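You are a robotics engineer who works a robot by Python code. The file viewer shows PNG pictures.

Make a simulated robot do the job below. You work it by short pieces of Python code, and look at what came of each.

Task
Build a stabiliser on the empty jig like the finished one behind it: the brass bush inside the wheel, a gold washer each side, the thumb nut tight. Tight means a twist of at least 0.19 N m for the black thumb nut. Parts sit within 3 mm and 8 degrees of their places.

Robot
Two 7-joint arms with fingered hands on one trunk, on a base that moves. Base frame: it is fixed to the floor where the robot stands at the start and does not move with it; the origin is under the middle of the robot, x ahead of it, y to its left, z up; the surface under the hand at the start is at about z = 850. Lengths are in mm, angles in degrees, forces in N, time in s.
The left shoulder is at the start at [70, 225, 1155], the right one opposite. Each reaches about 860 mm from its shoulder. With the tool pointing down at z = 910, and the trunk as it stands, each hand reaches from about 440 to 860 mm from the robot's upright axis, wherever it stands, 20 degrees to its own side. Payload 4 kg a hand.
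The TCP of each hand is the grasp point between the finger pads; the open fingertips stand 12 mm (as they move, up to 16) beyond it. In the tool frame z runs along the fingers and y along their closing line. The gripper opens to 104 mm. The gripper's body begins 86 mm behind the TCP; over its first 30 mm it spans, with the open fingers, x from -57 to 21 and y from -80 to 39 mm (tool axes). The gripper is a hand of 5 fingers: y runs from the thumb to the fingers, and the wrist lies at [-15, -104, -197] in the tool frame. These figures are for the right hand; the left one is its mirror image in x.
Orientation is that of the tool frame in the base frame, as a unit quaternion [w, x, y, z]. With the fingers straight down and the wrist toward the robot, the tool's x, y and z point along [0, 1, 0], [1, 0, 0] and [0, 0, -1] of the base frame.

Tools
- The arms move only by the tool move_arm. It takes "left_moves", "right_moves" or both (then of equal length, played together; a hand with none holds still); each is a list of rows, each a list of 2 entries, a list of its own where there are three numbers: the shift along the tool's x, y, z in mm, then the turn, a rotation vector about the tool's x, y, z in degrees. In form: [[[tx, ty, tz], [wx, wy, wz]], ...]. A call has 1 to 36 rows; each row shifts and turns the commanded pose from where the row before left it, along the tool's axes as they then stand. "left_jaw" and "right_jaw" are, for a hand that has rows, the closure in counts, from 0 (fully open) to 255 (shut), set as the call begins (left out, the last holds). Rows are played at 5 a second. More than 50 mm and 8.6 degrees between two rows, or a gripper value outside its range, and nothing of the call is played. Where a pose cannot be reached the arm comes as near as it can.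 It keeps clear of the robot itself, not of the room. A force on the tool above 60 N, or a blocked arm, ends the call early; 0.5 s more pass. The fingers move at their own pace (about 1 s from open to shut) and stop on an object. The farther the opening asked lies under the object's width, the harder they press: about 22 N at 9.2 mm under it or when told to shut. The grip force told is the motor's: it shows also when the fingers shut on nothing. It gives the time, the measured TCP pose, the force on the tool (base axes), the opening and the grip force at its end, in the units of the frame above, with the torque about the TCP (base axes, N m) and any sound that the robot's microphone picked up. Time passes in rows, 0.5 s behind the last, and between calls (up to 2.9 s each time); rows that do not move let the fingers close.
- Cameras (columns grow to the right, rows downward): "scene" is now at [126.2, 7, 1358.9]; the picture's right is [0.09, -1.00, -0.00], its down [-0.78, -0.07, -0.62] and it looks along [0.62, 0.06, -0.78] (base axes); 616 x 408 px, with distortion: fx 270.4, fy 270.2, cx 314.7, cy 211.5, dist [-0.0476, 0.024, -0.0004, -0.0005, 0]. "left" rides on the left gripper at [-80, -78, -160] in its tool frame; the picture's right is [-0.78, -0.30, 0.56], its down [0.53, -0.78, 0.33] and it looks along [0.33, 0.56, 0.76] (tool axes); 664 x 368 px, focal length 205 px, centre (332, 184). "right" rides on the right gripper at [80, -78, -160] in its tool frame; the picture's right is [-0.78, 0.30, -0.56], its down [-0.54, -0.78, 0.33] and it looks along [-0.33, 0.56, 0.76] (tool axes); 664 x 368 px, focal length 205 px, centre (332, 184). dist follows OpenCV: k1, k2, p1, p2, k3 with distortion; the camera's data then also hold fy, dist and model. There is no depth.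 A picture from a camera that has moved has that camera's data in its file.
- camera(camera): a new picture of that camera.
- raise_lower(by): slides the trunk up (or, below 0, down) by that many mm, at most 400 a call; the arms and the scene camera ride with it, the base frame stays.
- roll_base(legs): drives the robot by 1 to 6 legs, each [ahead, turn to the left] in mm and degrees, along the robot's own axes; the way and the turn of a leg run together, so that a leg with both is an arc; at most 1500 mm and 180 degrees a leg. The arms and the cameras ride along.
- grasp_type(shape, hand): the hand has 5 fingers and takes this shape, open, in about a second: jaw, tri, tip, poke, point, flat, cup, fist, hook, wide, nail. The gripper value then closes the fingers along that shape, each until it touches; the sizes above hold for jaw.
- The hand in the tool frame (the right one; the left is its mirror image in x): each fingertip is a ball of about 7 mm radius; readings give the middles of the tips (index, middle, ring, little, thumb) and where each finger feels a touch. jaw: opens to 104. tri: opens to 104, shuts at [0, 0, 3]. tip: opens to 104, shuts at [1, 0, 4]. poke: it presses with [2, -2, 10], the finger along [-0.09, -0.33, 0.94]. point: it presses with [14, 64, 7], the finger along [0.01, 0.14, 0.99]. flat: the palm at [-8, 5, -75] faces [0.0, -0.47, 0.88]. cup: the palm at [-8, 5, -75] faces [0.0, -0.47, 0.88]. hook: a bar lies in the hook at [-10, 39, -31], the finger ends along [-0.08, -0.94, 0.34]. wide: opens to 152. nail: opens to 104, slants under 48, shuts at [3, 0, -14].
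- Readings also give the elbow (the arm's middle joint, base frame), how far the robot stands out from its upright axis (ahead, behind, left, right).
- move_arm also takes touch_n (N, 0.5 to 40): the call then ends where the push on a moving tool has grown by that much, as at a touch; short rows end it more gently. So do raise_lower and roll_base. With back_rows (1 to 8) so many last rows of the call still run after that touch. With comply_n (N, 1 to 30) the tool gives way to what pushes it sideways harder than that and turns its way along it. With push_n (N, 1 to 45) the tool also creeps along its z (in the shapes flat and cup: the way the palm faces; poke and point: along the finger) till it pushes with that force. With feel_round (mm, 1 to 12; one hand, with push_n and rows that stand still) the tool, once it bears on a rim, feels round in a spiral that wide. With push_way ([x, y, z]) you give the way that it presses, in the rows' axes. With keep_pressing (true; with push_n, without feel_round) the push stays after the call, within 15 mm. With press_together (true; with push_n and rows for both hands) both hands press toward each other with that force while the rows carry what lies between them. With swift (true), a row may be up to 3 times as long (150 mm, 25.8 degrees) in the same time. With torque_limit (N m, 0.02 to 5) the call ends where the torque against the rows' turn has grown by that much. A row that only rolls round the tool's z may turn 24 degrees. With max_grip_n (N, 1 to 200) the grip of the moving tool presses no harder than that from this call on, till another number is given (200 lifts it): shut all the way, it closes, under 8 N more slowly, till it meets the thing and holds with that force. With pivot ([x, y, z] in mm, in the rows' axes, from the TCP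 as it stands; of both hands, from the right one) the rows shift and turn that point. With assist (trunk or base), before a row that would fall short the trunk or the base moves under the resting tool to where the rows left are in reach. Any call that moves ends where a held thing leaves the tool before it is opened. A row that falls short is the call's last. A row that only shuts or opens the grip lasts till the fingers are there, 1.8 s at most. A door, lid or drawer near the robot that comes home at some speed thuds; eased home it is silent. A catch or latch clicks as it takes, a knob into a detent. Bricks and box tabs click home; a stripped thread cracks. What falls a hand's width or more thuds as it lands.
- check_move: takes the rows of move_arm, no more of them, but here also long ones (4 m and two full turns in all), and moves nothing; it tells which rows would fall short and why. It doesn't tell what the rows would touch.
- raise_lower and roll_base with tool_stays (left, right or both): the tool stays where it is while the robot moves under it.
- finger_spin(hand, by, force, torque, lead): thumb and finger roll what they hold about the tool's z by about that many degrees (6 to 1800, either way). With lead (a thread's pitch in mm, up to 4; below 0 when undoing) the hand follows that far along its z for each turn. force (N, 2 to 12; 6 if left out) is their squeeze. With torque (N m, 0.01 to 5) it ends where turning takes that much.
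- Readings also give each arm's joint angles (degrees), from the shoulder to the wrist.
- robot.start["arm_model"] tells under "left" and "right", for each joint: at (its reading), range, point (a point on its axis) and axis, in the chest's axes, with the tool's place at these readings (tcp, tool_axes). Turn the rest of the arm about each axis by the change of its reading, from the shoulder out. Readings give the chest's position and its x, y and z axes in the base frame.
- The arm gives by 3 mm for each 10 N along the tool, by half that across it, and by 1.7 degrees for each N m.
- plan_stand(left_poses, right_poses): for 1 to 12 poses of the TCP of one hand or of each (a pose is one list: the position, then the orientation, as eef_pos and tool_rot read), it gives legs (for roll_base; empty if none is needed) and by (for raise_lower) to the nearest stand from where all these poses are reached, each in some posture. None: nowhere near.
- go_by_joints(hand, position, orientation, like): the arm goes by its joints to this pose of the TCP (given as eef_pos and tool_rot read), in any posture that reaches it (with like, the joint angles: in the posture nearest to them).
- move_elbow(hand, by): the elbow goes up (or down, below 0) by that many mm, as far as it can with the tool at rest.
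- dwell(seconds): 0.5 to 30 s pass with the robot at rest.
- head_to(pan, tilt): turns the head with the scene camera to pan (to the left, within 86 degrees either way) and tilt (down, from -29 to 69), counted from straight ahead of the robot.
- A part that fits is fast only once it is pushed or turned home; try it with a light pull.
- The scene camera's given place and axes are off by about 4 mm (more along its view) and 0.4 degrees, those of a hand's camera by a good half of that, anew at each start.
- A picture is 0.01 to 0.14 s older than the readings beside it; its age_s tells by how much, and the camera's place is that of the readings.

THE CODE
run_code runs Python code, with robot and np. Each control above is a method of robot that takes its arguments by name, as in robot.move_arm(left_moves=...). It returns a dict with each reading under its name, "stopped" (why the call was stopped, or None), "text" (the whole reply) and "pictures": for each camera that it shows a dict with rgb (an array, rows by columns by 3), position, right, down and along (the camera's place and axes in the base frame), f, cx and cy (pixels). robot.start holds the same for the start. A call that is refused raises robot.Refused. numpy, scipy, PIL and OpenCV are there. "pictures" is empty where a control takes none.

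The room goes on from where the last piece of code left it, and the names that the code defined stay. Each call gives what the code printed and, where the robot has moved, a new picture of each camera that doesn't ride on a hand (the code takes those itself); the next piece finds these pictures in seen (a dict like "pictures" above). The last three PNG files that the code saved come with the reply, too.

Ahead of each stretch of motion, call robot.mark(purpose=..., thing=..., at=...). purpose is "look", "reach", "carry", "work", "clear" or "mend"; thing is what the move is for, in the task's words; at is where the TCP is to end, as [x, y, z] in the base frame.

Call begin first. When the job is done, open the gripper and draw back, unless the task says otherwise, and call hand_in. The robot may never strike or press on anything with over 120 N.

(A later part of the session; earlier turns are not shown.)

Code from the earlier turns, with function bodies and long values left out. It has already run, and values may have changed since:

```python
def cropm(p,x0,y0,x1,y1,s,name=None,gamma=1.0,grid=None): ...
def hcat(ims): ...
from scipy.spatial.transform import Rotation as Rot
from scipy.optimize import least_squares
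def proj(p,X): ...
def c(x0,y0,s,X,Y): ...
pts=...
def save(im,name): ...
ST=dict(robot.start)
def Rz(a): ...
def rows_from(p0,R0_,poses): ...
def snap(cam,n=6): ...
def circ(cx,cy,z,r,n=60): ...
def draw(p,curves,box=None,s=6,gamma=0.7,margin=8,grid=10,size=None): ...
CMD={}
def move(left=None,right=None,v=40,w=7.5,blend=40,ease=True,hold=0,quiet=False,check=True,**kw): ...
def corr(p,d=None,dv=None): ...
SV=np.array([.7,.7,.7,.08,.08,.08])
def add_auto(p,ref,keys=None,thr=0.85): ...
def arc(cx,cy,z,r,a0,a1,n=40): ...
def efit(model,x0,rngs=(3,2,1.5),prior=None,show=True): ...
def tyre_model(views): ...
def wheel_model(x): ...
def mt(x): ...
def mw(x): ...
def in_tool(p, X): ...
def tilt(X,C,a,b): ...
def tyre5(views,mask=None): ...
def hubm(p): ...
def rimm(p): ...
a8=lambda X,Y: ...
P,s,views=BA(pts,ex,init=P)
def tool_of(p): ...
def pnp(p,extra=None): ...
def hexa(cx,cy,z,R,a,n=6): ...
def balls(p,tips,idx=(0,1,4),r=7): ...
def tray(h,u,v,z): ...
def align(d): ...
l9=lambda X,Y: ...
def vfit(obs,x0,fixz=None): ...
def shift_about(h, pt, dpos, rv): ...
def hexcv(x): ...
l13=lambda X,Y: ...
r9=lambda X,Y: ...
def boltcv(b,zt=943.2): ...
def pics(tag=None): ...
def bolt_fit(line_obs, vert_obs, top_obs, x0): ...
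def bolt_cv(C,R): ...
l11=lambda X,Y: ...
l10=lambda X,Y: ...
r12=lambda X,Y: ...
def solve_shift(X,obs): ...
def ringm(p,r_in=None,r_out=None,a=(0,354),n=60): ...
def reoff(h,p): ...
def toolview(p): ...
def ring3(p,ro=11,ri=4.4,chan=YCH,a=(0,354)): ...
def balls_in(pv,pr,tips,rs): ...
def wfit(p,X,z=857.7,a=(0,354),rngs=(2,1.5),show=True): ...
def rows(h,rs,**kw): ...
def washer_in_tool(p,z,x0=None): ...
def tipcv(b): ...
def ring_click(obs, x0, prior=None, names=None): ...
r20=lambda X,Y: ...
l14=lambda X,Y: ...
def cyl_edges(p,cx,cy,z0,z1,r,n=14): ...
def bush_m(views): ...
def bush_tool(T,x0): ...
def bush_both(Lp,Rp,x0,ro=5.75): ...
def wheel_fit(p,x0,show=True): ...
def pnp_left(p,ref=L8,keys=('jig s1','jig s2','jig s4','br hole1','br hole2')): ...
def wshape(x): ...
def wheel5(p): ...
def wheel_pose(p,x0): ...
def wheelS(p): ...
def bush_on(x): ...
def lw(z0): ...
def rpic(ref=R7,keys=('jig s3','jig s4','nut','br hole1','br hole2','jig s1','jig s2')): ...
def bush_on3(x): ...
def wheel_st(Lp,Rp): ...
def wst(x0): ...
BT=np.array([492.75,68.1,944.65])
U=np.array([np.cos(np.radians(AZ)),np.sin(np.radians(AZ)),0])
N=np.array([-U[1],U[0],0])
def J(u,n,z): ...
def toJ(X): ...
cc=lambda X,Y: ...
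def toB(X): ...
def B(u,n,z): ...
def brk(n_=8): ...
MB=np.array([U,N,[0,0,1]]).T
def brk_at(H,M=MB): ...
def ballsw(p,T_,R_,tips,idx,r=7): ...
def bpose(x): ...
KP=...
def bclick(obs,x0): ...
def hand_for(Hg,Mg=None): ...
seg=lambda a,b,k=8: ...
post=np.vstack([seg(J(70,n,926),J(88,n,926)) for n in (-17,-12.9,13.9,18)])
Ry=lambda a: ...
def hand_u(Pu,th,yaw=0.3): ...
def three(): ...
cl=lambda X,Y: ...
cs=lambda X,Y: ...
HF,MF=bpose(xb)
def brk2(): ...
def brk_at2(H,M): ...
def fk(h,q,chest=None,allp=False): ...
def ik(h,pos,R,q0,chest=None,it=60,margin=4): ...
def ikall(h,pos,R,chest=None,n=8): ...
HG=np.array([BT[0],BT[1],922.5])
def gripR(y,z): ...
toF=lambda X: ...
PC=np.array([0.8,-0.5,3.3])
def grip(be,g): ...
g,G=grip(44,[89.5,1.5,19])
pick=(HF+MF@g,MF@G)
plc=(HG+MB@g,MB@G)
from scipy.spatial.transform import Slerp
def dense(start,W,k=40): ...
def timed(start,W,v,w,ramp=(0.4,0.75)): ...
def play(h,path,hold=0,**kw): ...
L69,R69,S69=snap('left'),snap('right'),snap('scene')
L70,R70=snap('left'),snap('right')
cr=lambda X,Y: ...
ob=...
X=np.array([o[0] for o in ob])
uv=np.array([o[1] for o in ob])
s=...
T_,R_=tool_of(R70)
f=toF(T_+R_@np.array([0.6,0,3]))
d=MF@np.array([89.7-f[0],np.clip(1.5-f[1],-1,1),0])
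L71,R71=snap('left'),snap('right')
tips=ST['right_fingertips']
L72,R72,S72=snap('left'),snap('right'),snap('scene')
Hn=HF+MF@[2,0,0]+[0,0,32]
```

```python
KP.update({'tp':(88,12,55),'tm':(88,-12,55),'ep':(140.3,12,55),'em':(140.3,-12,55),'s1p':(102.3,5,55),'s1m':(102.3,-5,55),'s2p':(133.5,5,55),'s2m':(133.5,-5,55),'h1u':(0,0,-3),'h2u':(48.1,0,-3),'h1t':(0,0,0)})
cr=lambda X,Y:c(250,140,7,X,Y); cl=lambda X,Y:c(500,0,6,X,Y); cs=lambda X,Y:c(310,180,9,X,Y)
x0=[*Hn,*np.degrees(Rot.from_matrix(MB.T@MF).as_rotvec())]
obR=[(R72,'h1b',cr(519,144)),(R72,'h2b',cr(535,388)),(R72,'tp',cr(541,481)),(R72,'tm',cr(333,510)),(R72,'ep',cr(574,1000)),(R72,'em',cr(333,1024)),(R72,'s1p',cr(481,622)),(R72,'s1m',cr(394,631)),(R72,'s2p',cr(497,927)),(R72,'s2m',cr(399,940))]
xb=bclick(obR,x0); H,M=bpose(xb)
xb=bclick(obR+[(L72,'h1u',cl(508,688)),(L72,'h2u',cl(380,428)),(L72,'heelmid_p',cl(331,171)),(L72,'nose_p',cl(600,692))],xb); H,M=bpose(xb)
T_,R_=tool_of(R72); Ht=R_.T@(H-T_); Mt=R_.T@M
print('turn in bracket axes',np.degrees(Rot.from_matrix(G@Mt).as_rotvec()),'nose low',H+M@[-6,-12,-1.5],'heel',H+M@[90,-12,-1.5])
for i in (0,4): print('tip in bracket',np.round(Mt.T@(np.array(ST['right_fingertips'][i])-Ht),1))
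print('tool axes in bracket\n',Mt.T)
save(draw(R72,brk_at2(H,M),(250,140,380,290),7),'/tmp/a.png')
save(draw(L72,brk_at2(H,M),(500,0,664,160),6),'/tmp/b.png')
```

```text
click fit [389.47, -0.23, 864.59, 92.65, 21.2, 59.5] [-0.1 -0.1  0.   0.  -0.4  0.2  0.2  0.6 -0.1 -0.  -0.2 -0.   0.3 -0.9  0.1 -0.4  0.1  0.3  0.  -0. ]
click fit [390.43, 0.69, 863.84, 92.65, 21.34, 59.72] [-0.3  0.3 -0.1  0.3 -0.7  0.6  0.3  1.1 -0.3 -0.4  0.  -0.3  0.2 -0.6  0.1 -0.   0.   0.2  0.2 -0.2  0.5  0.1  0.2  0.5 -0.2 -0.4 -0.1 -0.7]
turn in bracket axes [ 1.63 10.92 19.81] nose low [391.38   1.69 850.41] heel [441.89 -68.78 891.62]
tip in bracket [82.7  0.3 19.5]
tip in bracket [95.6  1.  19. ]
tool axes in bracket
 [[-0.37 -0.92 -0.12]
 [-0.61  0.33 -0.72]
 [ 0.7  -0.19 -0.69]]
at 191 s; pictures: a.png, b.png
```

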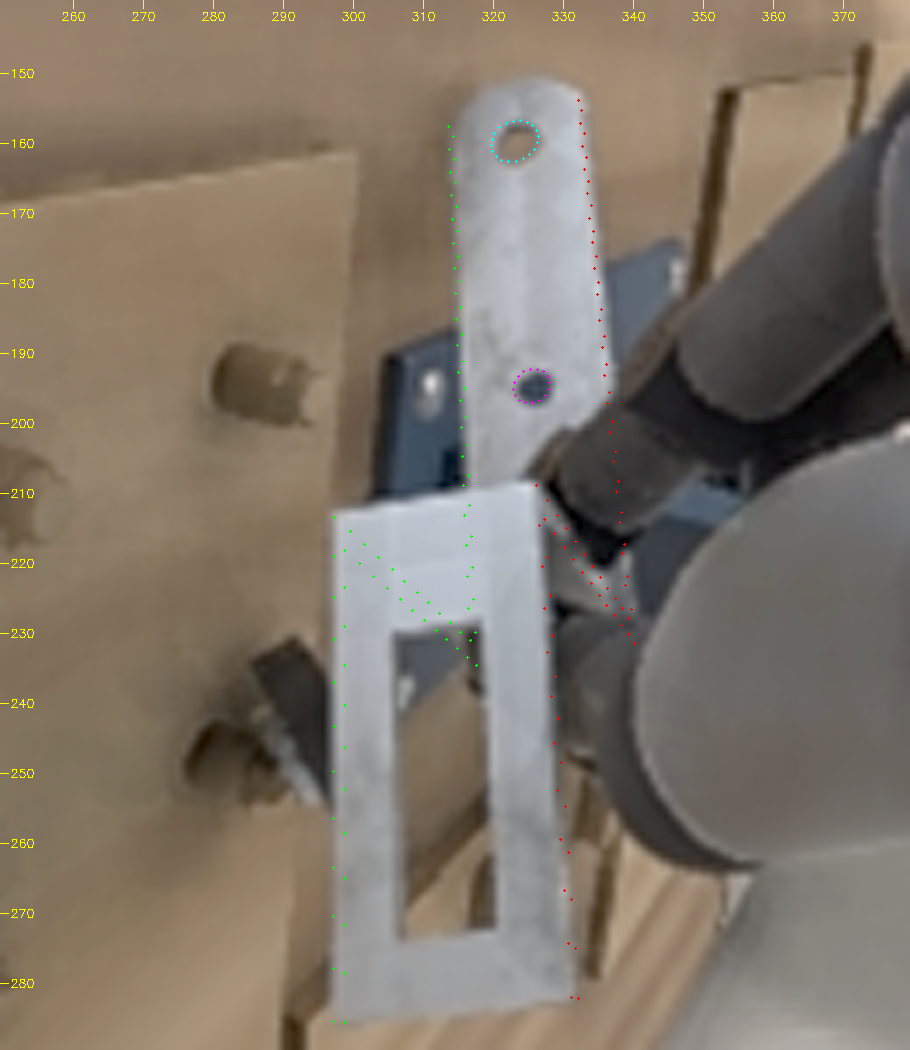

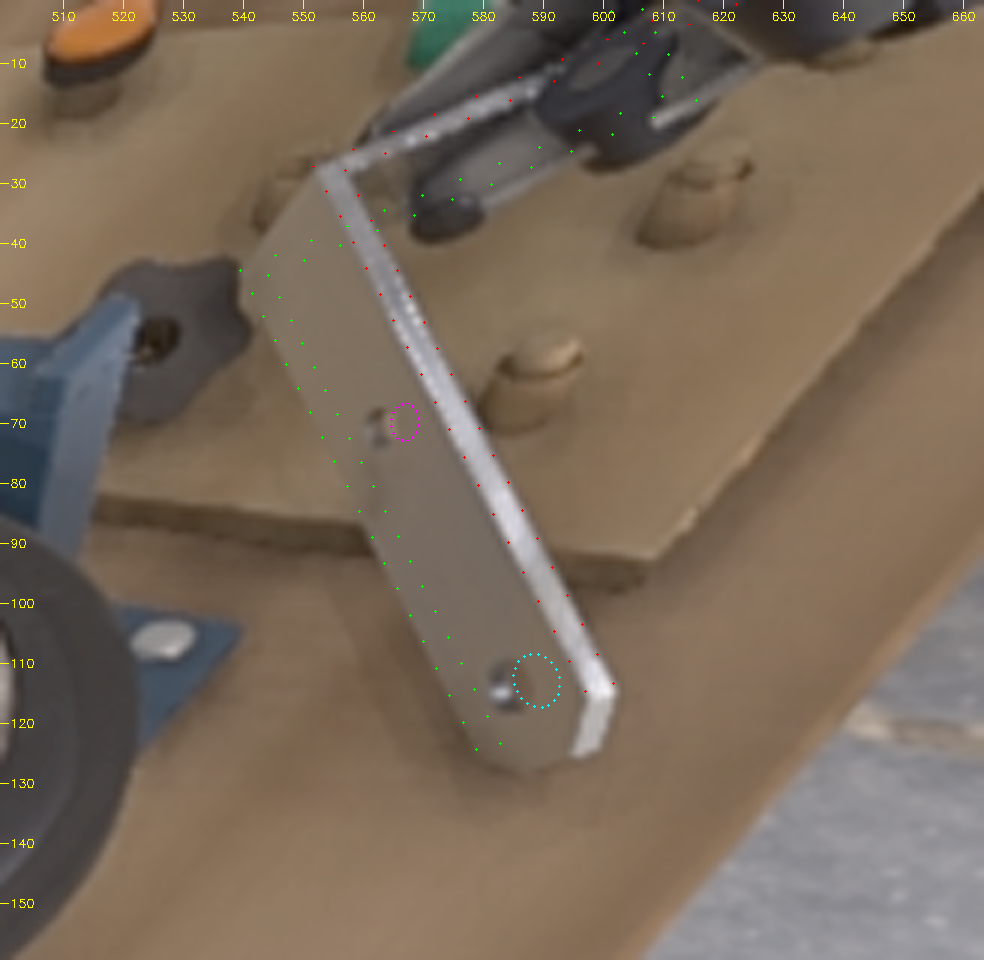

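```python
r=move(right=[(CMD['right'][0]+[0,0,18],CMD['right'][1])],v=4,hold=2,max_grip_n=11,right_jaw=255)
L73,R73,S73=snap('left'),snap('right'),snap('scene'); pnp_left(L73,keys=('jig s2','jig s4'))
T_,R_=tool_of(R73); H,M=T_+R_@Ht,R_@Mt
save(draw(R73,brk_at2(H,M),(250,140,380,290),7),'/tmp/a.png')
save(draw(L73,brk_at2(H,M),(500,0,664,160),6),'/tmp/b.png')
```

```text
stopped: None
t: 192.7 | right joints allow a turn about the tool's z of: [90.0, -220.0]
right pos [417.6 -74.4 924.5] rot [-33.93 -41.23 109.78] F [-0.2, -0.6, -0.8] T [0.01, -0.03, -0.03] w 0.0 gf 11.0 tip
   tips [[3.0, 3.5, 4.6], [-8.9, -1.6, -58.3], [-24.8, -4.0, -65.5], [-36.7, -4.7, -70.3], [-0.7, -9.2, 3.0]] q [35.0, 39.9, -35.6, 122.8, -109.0, 67.9, 104.0]
    right_mean force: [0.51, 0.62, -1.1]
    right_touch: [[0.6, -0.7, 2.9], -, -, -, [0.8, -4.2, 3.9]]
   meas-cmd [ 1.   -2.04  0.89]
jig s2 0.99 [ 0.  -1.2  0. ]; jig s4 0.96 [ 0.4 -0.6  0. ]; 
pnp n 2 [-0.13, 0.93, 0.2, 0.01, 0.01, -0.02] rms px 0.22
at 193 s; pictures: scene, a.png, b.png
```

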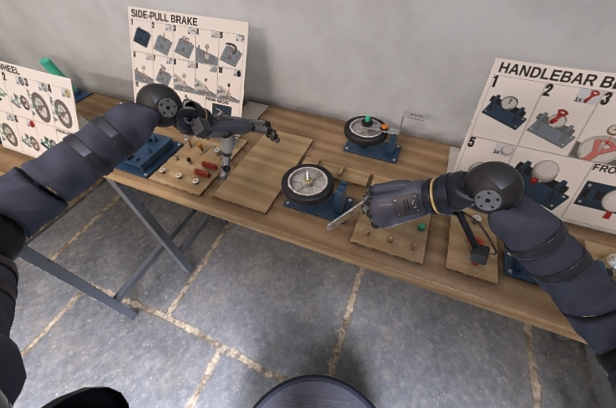

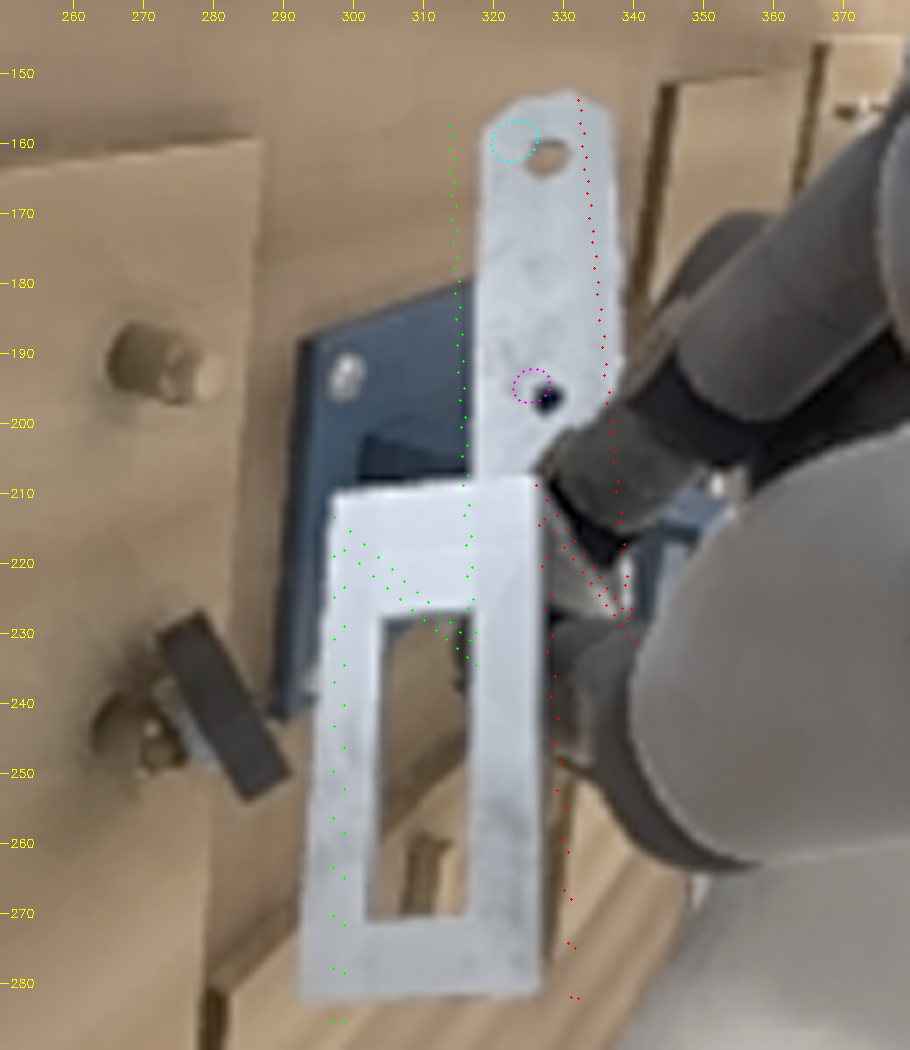

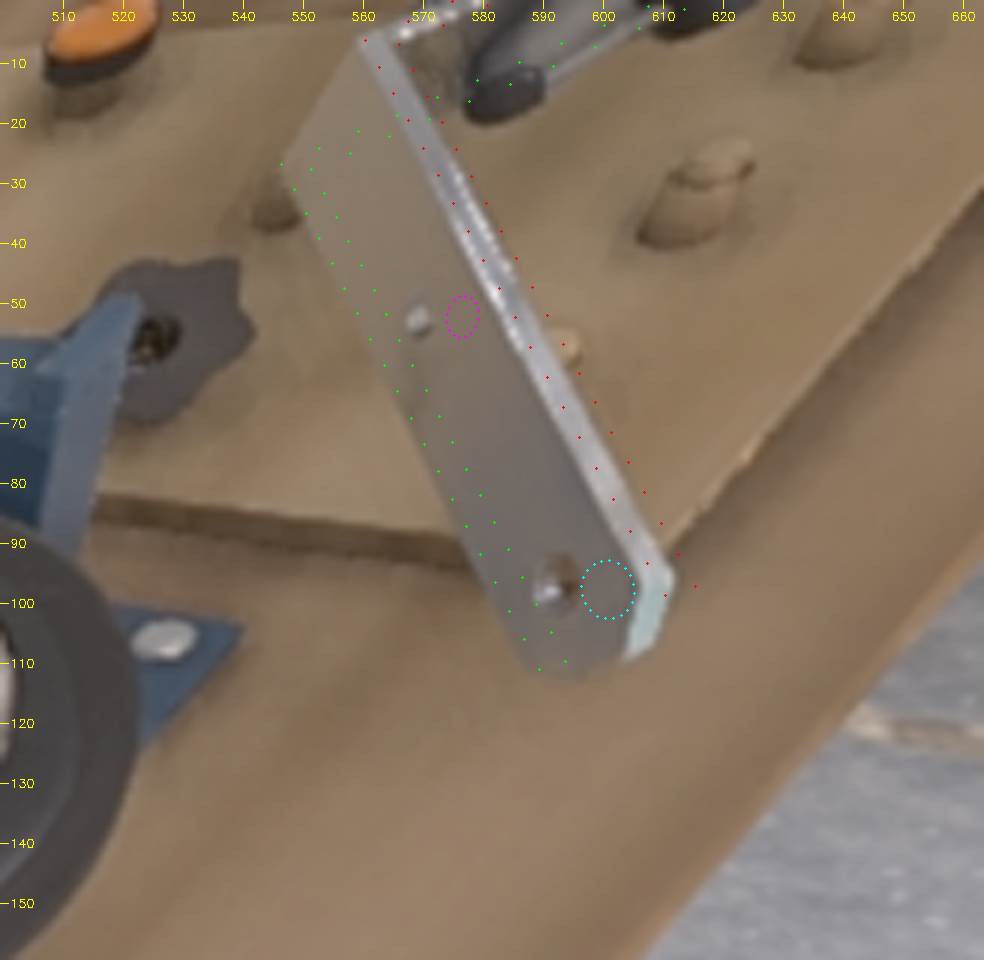

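```python
cr=lambda X,Y:c(250,140,7,X,Y)
obR=[(R73,'h1b',cr(548,158)),(R73,'h2b',cr(546,398)),(R73,'tp',cr(538,474)),(R73,'tm',cr(331,493)),(R73,'ep',cr(541,994)),(R73,'em',cr(298,998)),(R73,'s1p',cr(473,610)),(R73,'s1m',cr(383,620)),(R73,'s2p',cr(466,913)),(R73,'s2m',cr(366,920))]
xb=bclick(obR,[*H,*np.degrees(Rot.from_matrix(MB.T@M).as_rotvec())]); H,M=bpose(xb)
Ht=R_.T@(H-T_); Mt=R_.T@M
print('turn in bracket axes',np.degrees(Rot.from_matrix(G@Mt).as_rotvec()),'nose low',H+M@[-6,-12,-1.5])
lift=(CMD['right'][0]+[10,5,62],CMD['right'][1])
hov=(HG+[0,0,72]+MB@g,MB@G)
sl=Slerp([0,1],Rot.from_matrix([lift[1],hov[1]]))
W=[lift]+[(lift[0]+(hov[0]-lift[0])*np.array([s,s,min(1,1.5*s)]),sl(s).as_matrix()) for s in (0.33,0.67,1)]
for p_,R_f in W: print(np.round(toJ(p_+R_f@Ht)),np.round(toJ(p_+R_f@(Ht+Mt@[90,-12,-3]))))
path=timed(CMD['right'],W,12,5,ramp=(0.25,0.5,0.75)); print(len(path))
r=play('right',path)
L74,R74,S74=snap('left'),snap('right'),snap('scene'); pnp_left(L74,keys=('jig s2','jig s4'))
T_,R_=tool_of(R74); H,M=T_+R_@Ht,R_@Mt
save(draw(R74,brk_at2(H,M),(250,110,400,290),6),'/tmp/a.png')
save(draw(L74,brk_at2(H,M),(400,0,600,160),6),'/tmp/b.png')
save(draw(S74,brk_at2(H,M),(270,100,430,225),7),'/tmp/c.png')
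```

```text
click fit [391.11, 2.79, 886.61, 92.39, 21.58, 55.06] [-0.3 -0.1  0.2 -0.  -0.2  0.3  0.4  0.6 -0.5 -0.5 -0.5  0.3  0.1 -0.8  0.3 -1.1  0.1  0.4  0.3  0.1]
turn in bracket axes [ 1.26  8.1  16.75] nose low [391.84   4.43 873.23]
[ 82. -72. 949.] [137.  -4. 972.]
[ 57. -63. 977.] [125.  -3. 976.]
[  30.  -46. 1003.] [110.  -6. 987.]
[   5.  -25. 1007.] [ 93. -10. 992.]
29
stopped: None
t: 198.8 | right joints allow a turn about the tool's z of: [10.0, -30.0]
right pos [ 473.9  -21.1 1016.1] rot [38.99 29.56 69.71] F [0.1, -1.0, -1.5] T [0.01, 0.0, 0.01] w 0.0 gf 11.1 tip
   tips [[2.0, 3.4, 3.5], [-8.9, -1.6, -58.3], [-24.8, -4.0, -65.5], [-36.7, -4.7, -70.3], [2.1, -9.4, 3.2]] q [71.8, 12.7, -46.6, 52.2, -72.2, 100.3, 163.3]
    right_touch: [[2.0, -1.0, 3.9], -, -, -, [1.6, -3.6, 3.1]]
   meas-cmd [ 1.49 -2.44  0.88]
jig s2 0.99 [-0.2 -1.2  0. ]; jig s4 0.96 [ 0.4 -1.   0. ]; 
pnp n 2 [-0.05, 0.92, 0.07, 0.02, 0.0, -0.03] rms px 0.24
at 199 s; pictures: scene, a.png, b.png, c.png
```

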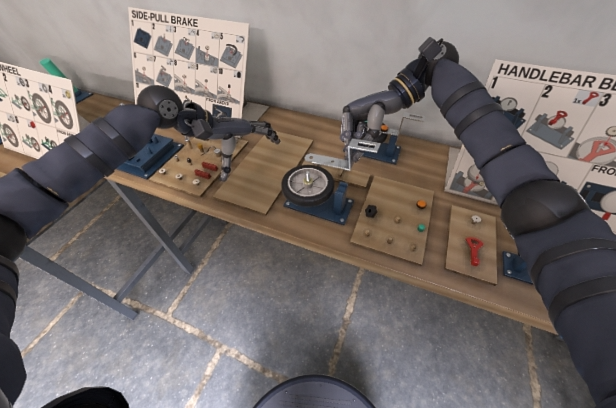

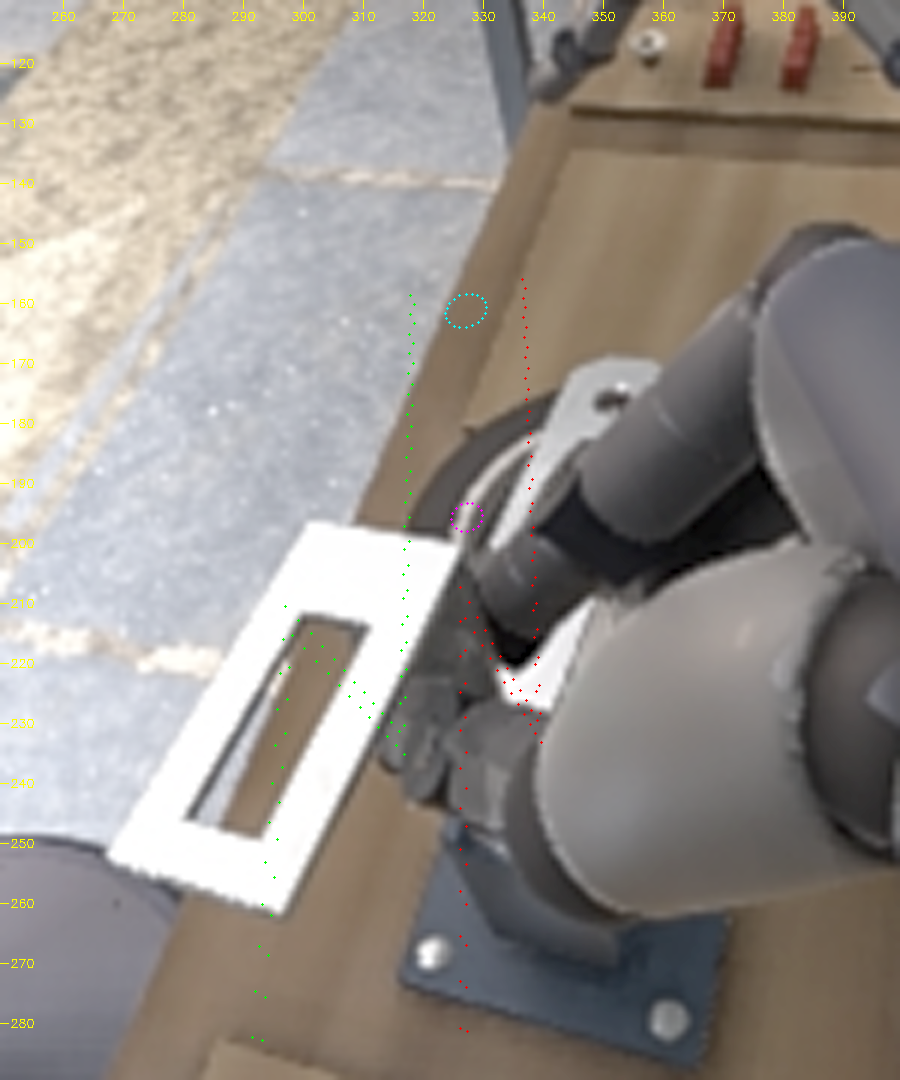

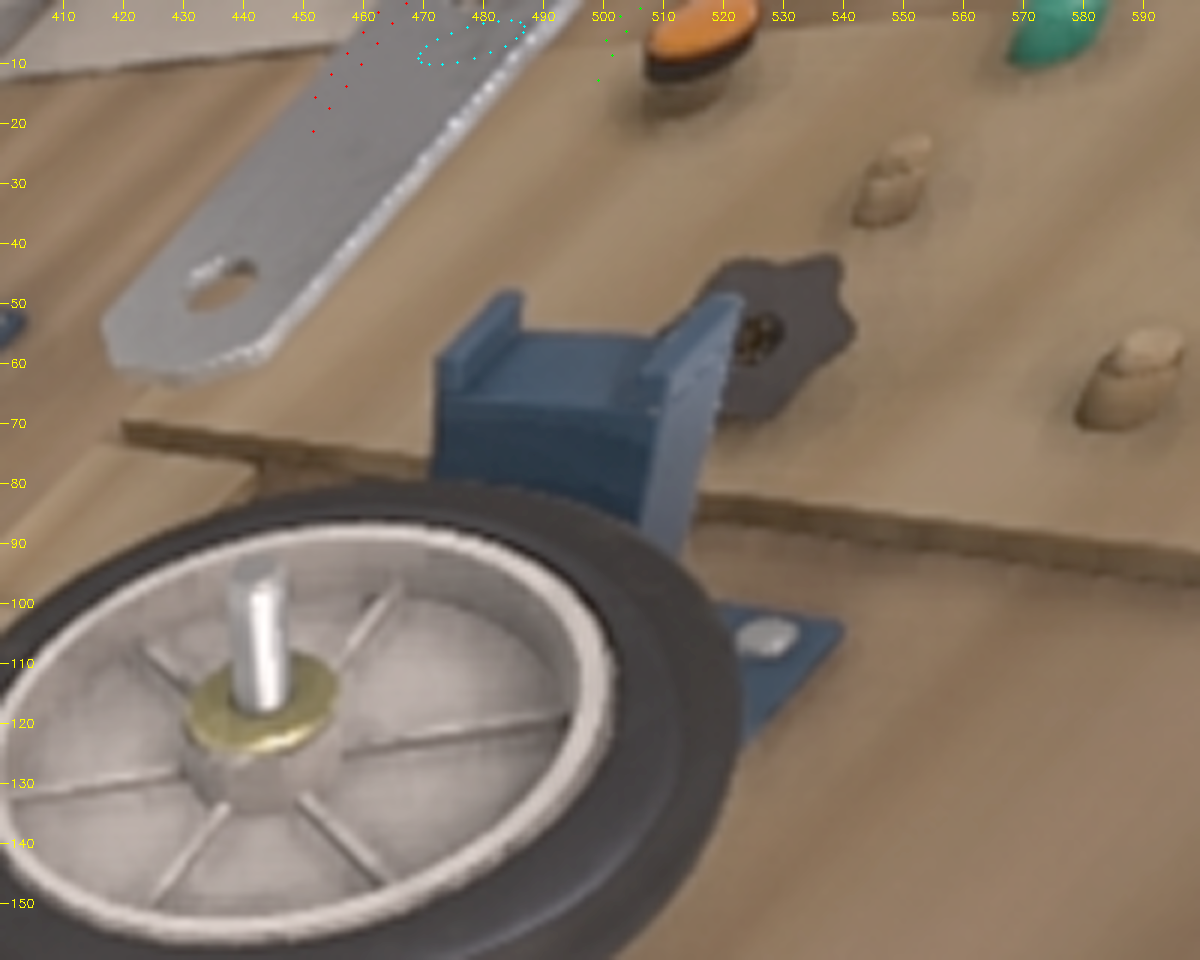

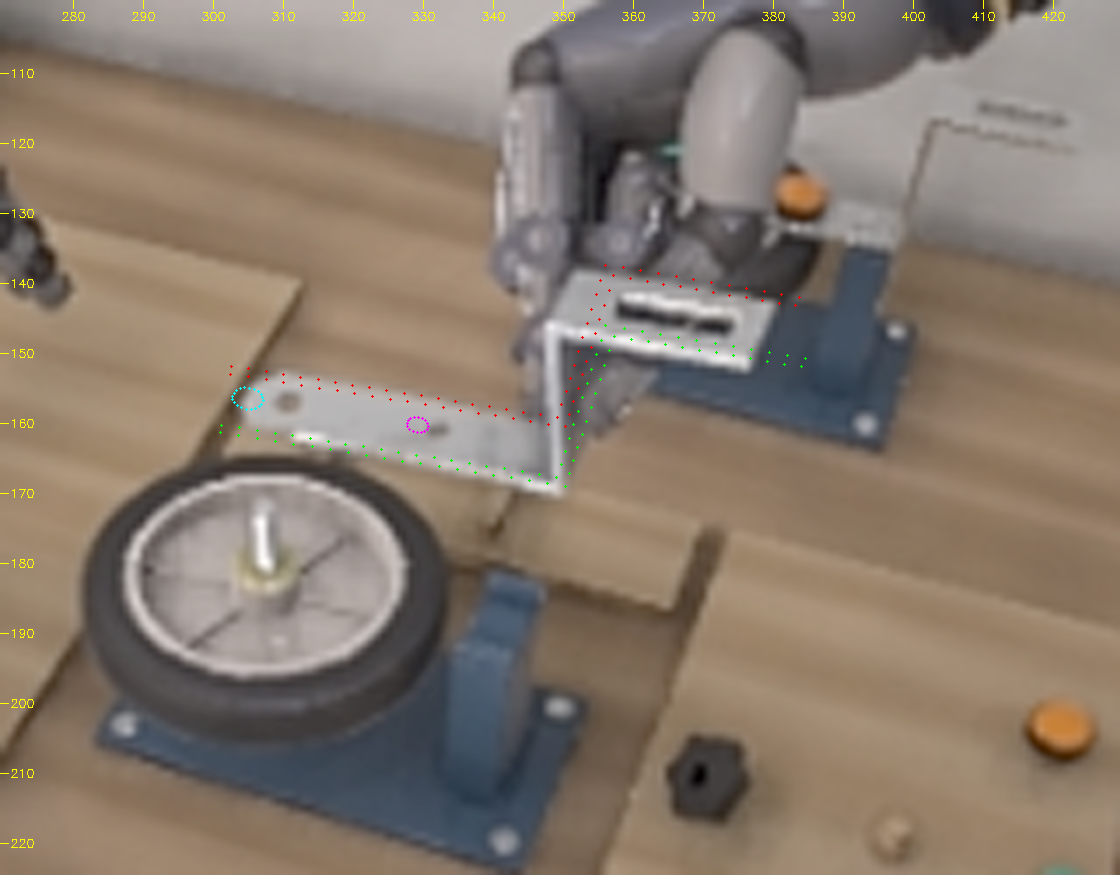

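```python
cr=lambda X,Y:c(250,110,6,X,Y); cl=lambda X,Y:c(400,0,6,X,Y); cs=lambda X,Y:c(270,100,7,X,Y)
pts['jig s4'].append((R74,*cr(432,953))); pts['jig s3'].append((R74,*cr(668,1019))); pnp(R74)
for k,uv in {'jig s2':cs(125,724),'jig s4':cs(504,841),'jig s3':cs(559,707),'m s4':cs(866,424),'m s3':cs(897,330)}.items(): pts[k].append((S74,*uv))
pnp(S74)
obR=[(R74,'h1b',cr(612,401)),(R74,'tp',cr(461,542)),(R74,'tm',cr(309,521)),(R74,'ep',cr(284,915)),(R74,'em',cr(106,857)),(R74,'s1p',cr(367,625)),(R74,'s1m',cr(301,613)),(R74,'s2p',cr(261,840)),(R74,'s2m',cr(187,819))]
obL=[(L74,'h1b',cl(222,289))]
obS=[(S74,'h1b',cs(289,402)),(S74,'h2b',cs(437,429)),(S74,'tm',cs(546,320)),(S74,'tp',cs(576,269)),(S74,'ep',cs(778,301)),(S74,'em',cs(752,362))]
xb=bclick(obR+obL+obS,[*J(5,5,975),0,-10,0]); H,M=bpose(xb)
T_,R_=tool_of(R74); Ht=R_.T@(H-T_); Mt=R_.T@M; print(toJ(H),Ht)
for i in (0,4): print('tip in bracket',np.round(Mt.T@(np.array(ST['right_fingertips'][i])-Ht),1))
reoff('right',R74)
MG=MB@Rz(0.3)
h1=hand_for([BT[0],BT[1],956.]); h2=hand_for([BT[0],BT[1],922.5]); print(h1[0],h2[0])
print(robot.check_move(right_moves=rows_from(*CMD['right'],[h1,h2]))['text'])
print(ik('right',*h1,ST['right_joint angles']),ik('right',*h2,ST['right_joint angles']))
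save(draw(R74,brk_at2(H,M),(250,110,400,290),6),'/tmp/a.png')
save(draw(L74,brk_at2(H,M),(400,0,600,160),6),'/tmp/b.png')
save(draw(S74,brk_at2(H,M),(270,100,430,225),7),'/tmp/c.png')
```

```text
pnp n 2 [1.32, 0.08, -0.17, 0.0, -0.07, -0.01] rms px 0.21
pnp n 5 [0.31, 0.02, -0.03, 0.02, -0.01, 0.01] rms px 0.16
click fit [497.88, 61.4, 984.03, 2.44, -6.37, -1.9] [-0.6  0.1 -0.2  1.3 -0.6  0.3  0.1 -0.3  0.   0.1  0.6 -0.1  0.5 -0.4 -0.3  0.1 -0.2  0.1 -0.8 -0.2 -0.3  0.2 -0.   0.5  0.4  0.5  0.4 -0.2 -0.4 -0.2 -0.4
 -0.5]
[  5.02   6.78 984.03] [-21.21  84.52  22.39]
tip in bracket [83.9  1.3 21. ]
tip in bracket [96.6  1.8 19.8]
tool [ 475.86  -20.1  1015.14] reading [ 473.9  -21.1 1016.1] rot err [-0.23 -0.05  0.04]
[474.22 -17.29 977.42] [474.22 -17.29 943.92]
every row is in reach
right fingertips at the last pose, as now bent (base frame): [[469.0, -13.0, 944.0], [519.0, -35.0, 977.0], [534.0, -40.0, 970.0], [545.0, -43.0, 964.0], [466.0, -26.0, 944.0]]
(array([ 67.77,  10.9 , -45.28,  46.75, -70.46,  99.83, 153.64]), np.float64(0.00044829550227484046)) (array([ 65.7 ,  10.23, -46.16,  44.16, -71.61,  98.87, 149.51]), np.float64(2.0973647839987724e-05))
at 199 s; pictures: scene, a.png, b.png, c.png
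```

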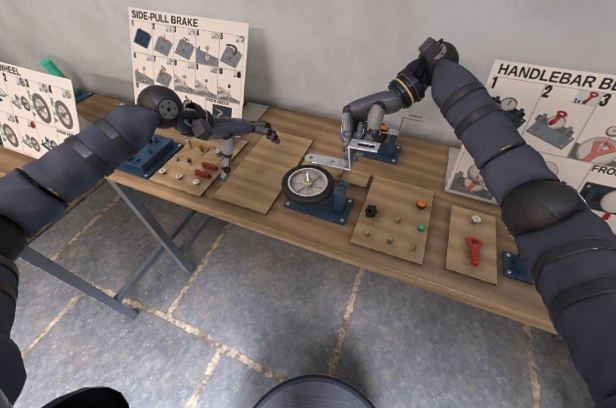

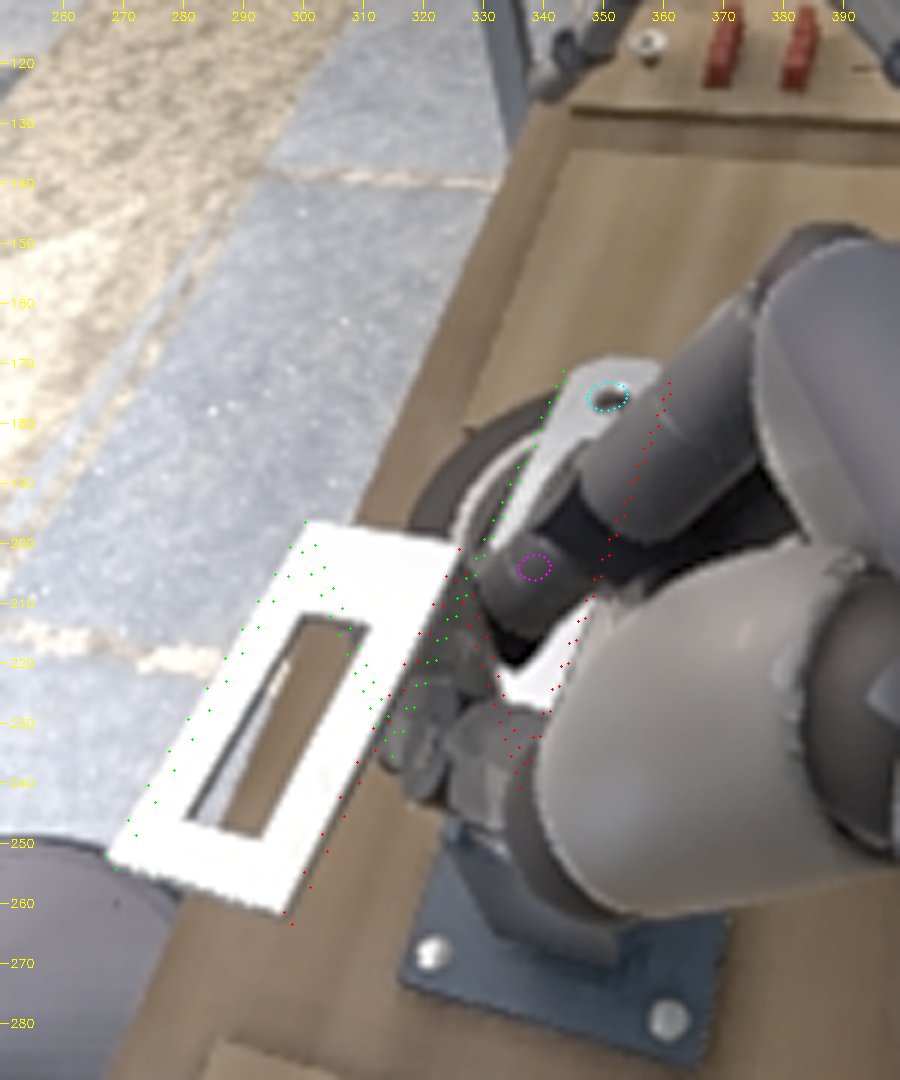

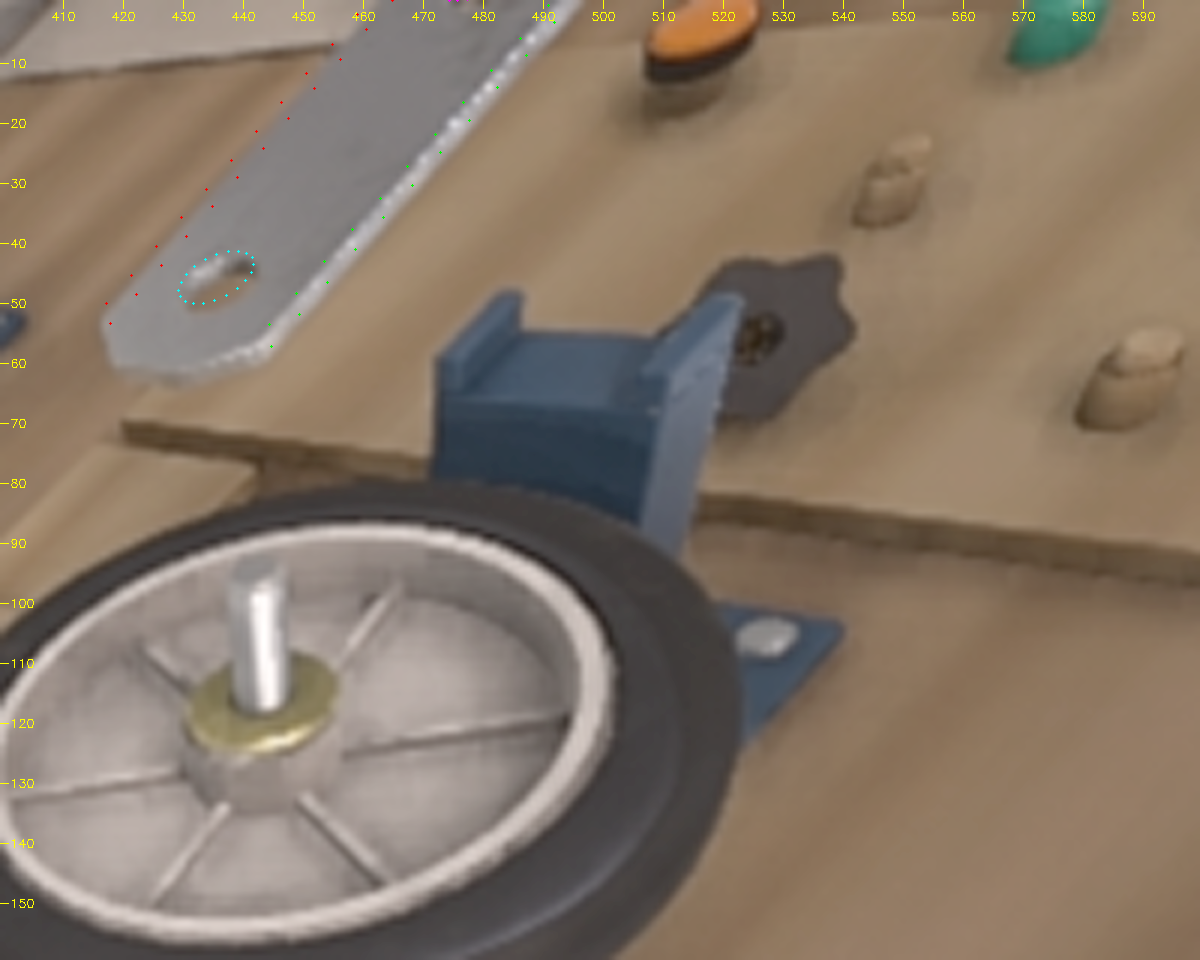

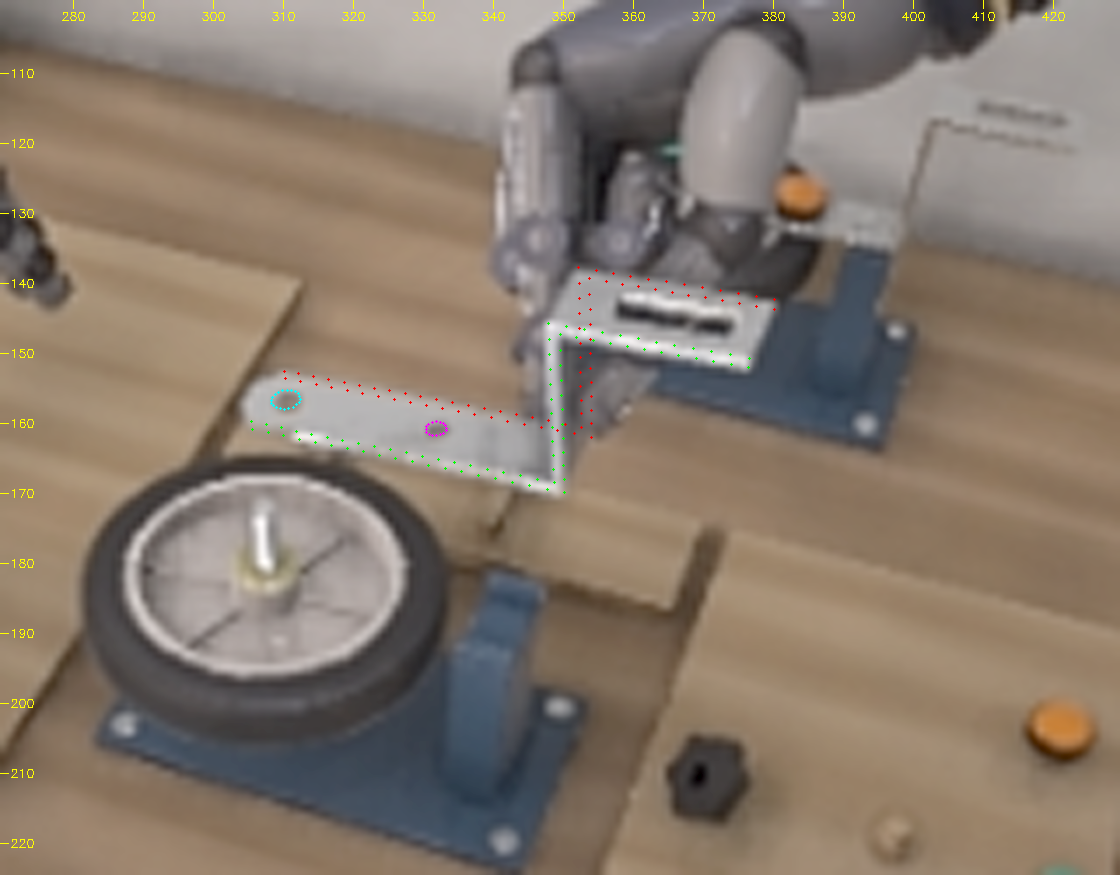

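```python
h1=hand_for([BT[0],BT[1],955.])
r=play('right',timed(CMD['right'],[hand_for([BT[0],BT[1],970.]),h1],6,2,ramp=(0.33,0.66)))
def three2():
    L,R,S=snap('left'),snap('right'),snap('scene'); pnp_left(L,keys=('jig s2','jig s4'))
    add_auto(R,R74,keys=['jig s4','jig s3'],thr=0.8)
    try: pnp(R)
    except Exception: print('no pnp R')
    add_auto(S,S74,keys=['jig s2','jig s4','jig s3'],thr=0.8)
    try: pnp(S)
    except Exception: print('no pnp S')
    return L,R,S
def show3(L,R,S,H,M):
    ex=[circ(*BT,3.2,20),post]
    save(hcat([draw(R,brk_at2(H,M)+ex,(335,160,370,195),16),draw(S,brk_at2(H,M)+ex,(290,155,325,190),16)]),'/tmp/a.png')
    save(draw(L,brk_at2(H,M)+ex,(415,10,535,125),9),'/tmp/b.png')
    save(hcat([cropm(R,335,160,370,195,12,None,0.9,10),cropm(S,290,155,325,190,12,None,0.9,10),cropm(L,425,70,460,105,12,None,0.9,10)]),'/tmp/c.png')
seg=lambda a,b,k=8:np.linspace(a,b,k)
post=np.vstack([seg(J(70,n,926),J(88,n,926)) for n in (-17,-12.9,13.9,18)])
L75,R75,S75=three2()
T_,R_=tool_of(R75); H,M=T_+R_@Ht,R_@Mt; print(toJ(H),np.degrees(Rot.from_matrix(MB.T@M).as_rotvec()))
show3(L75,R75,S75,H,M)
```

```text
stopped: None
t: 200.9 | right joints allow a turn about the tool's z of: [20.0, -20.0]
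right pos [472.4 -17.3 976.9] rot [44.78 27.3  73.7 ] F [0.6, 0.3, -1.1] T [-0.03, -0.02, -0.02] w 0.0 gf 11.0 tip
   tips [[2.5, 2.8, 4.4], [-8.9, -1.6, -58.3], [-24.8, -4.0, -65.5], [-36.7, -4.7, -70.3], [1.3, -9.0, 2.8]] q [68.0, 12.1, -47.7, 48.0, -68.1, 98.6, 153.8]
    right_touch: [[2.3, -0.6, 3.6], -, -, -, [0.9, -4.7, 3.3]]
   meas-cmd [-1.82 -0.01  0.48]
jig s2 0.99 [ 0.  -1.2  0. ]; jig s4 0.95 [ 0.4 -0.6  0. ]; 
pnp n 2 [-0.13, 0.93, 0.2, 0.01, 0.01, -0.02] rms px 0.22
jig s4 0.99 [-2.2  0.   0. ]; jig s3 0.98 [-1.6 -0.2  0. ]; 
pnp n 2 [1.36, 0.15, -0.19, 0.0, -0.05, -0.02] rms px 0.17
jig s2 0.96 [-0.8  0.   0. ]; jig s4 0.99 [-1.  -0.6  0. ]; jig s3 0.99 [-0.2  0.   0. ]; 
pnp n 3 [0.18, 0.07, 0.07, 0.01, -0.02, -0.0] rms px 0.13
[ -0.27  -0.67 955.26] [-0.08 -0.09  0.27]
at 201 s; pictures: scene, a.png, b.png, c.png
```

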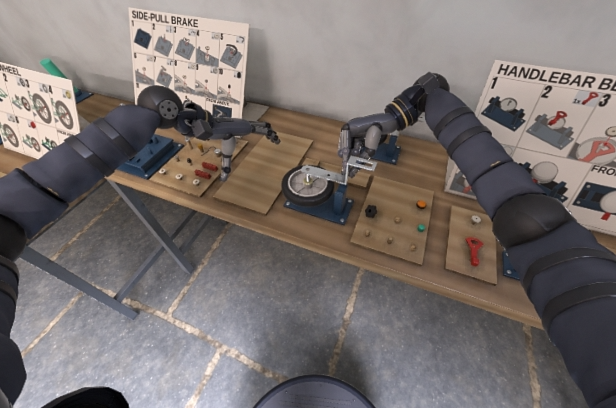

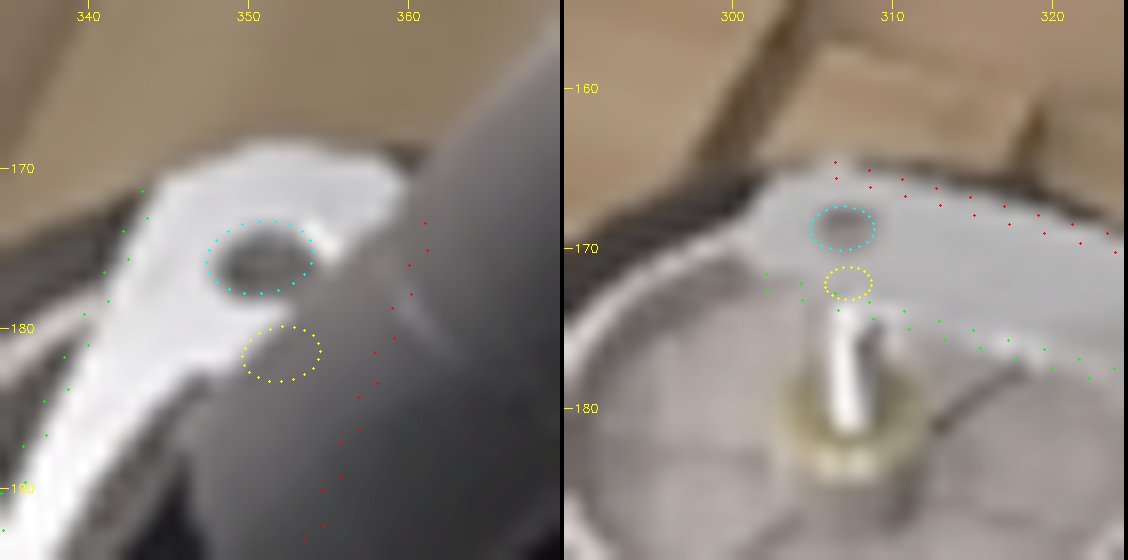

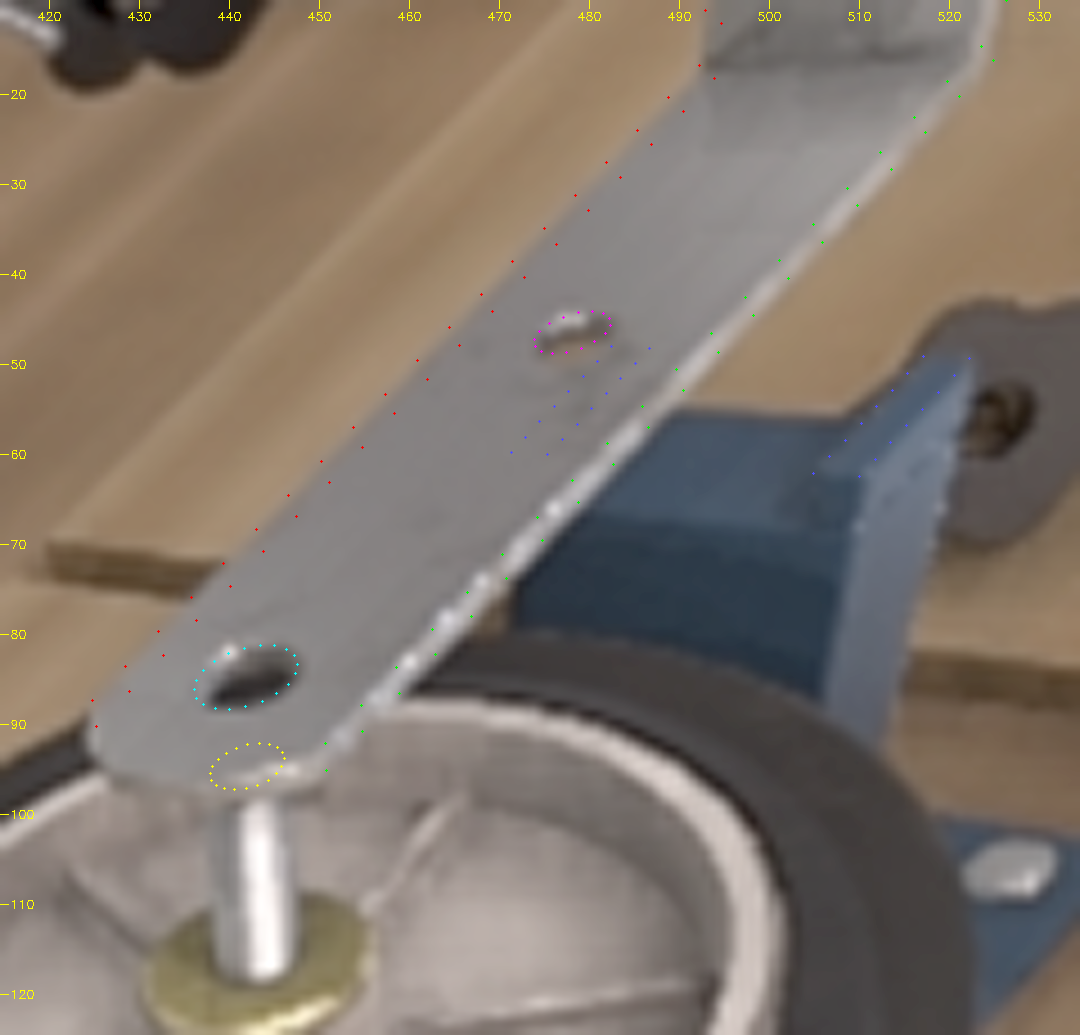

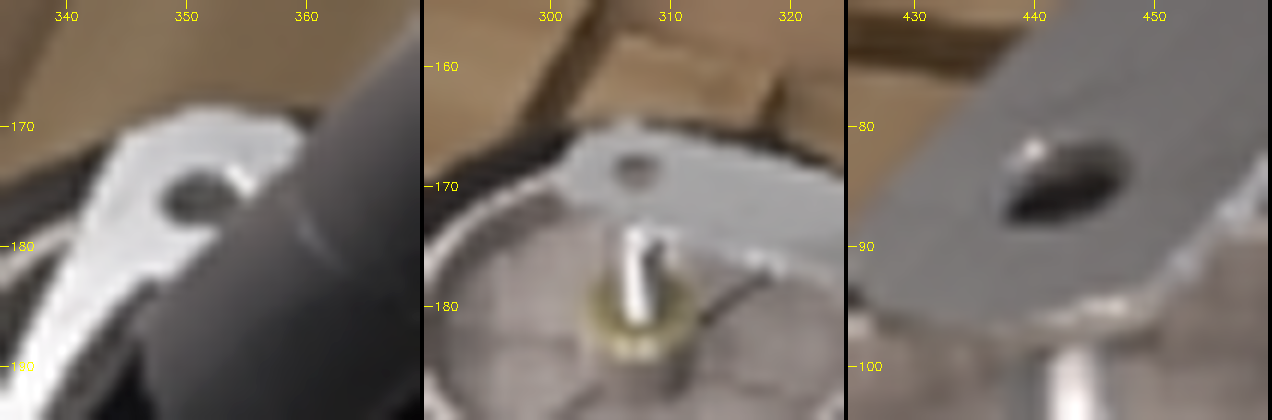

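```python
d=0.2*U+0.8*N+[0,0,-6.3]
r=move(right=[(CMD['right'][0]+d,CMD['right'][1])],v=2.5,touch_n=2)
L76,R76,S76=three2()
T_,R_=tool_of(R76); H,M=T_+R_@Ht,R_@Mt; print(toJ(H),np.degrees(Rot.from_matrix(MB.T@M).as_rotvec()))
show3(L76,R76,S76,H,M)
```

```text
stopped: None
t: 202.1 | right joints allow a turn about the tool's z of: [20.0, -20.0]
right pos [472.4 -18.2 970. ] rot [44.7  27.22 73.72] F [-0.1, -0.3, -1.0] T [-0.01, -0.01, 0.01] w 0.0 gf 11.5 tip
   tips [[2.5, 3.4, 4.1], [-8.9, -1.6, -58.3], [-24.8, -4.0, -65.5], [-36.7, -4.7, -70.3], [1.3, -9.0, 2.8]] q [67.6, 12.2, -47.9, 47.7, -68.3, 98.5, 153.0]
    right_touch: [[1.3, -0.9, 3.3], -, -, -, [-0.1, -4.2, 2.9]]
   meas-cmd [-2.53 -0.49 -0.12]
jig s2 0.99 [ 0.  -1.2  0. ]; jig s4 0.95 [ 0.4 -0.6  0. ]; 
pnp n 2 [-0.13, 0.93, 0.2, 0.01, 0.01, -0.02] rms px 0.22
jig s4 0.99 [-1.8  1.   0. ]; jig s3 0.99 [-1.2  1.   0. ]; 
pnp n 2 [0.99, -0.54, -0.43, -0.04, -0.05, -0.01] rms px 0.15
jig s2 0.96 [-1.  0.  0.]; jig s4 0.97 [-0.6 -0.8  0. ]; jig s3 1.0 [-0.2 -0.2  0. ]; 
pnp n 3 [0.17, 0.11, 0.04, 0.02, -0.02, -0.0] rms px 0.14
[  0.02  -0.53 947.98] [-0.07 -0.13  0.26]
at 202 s; pictures: scene, a.png, b.png, c.png
```

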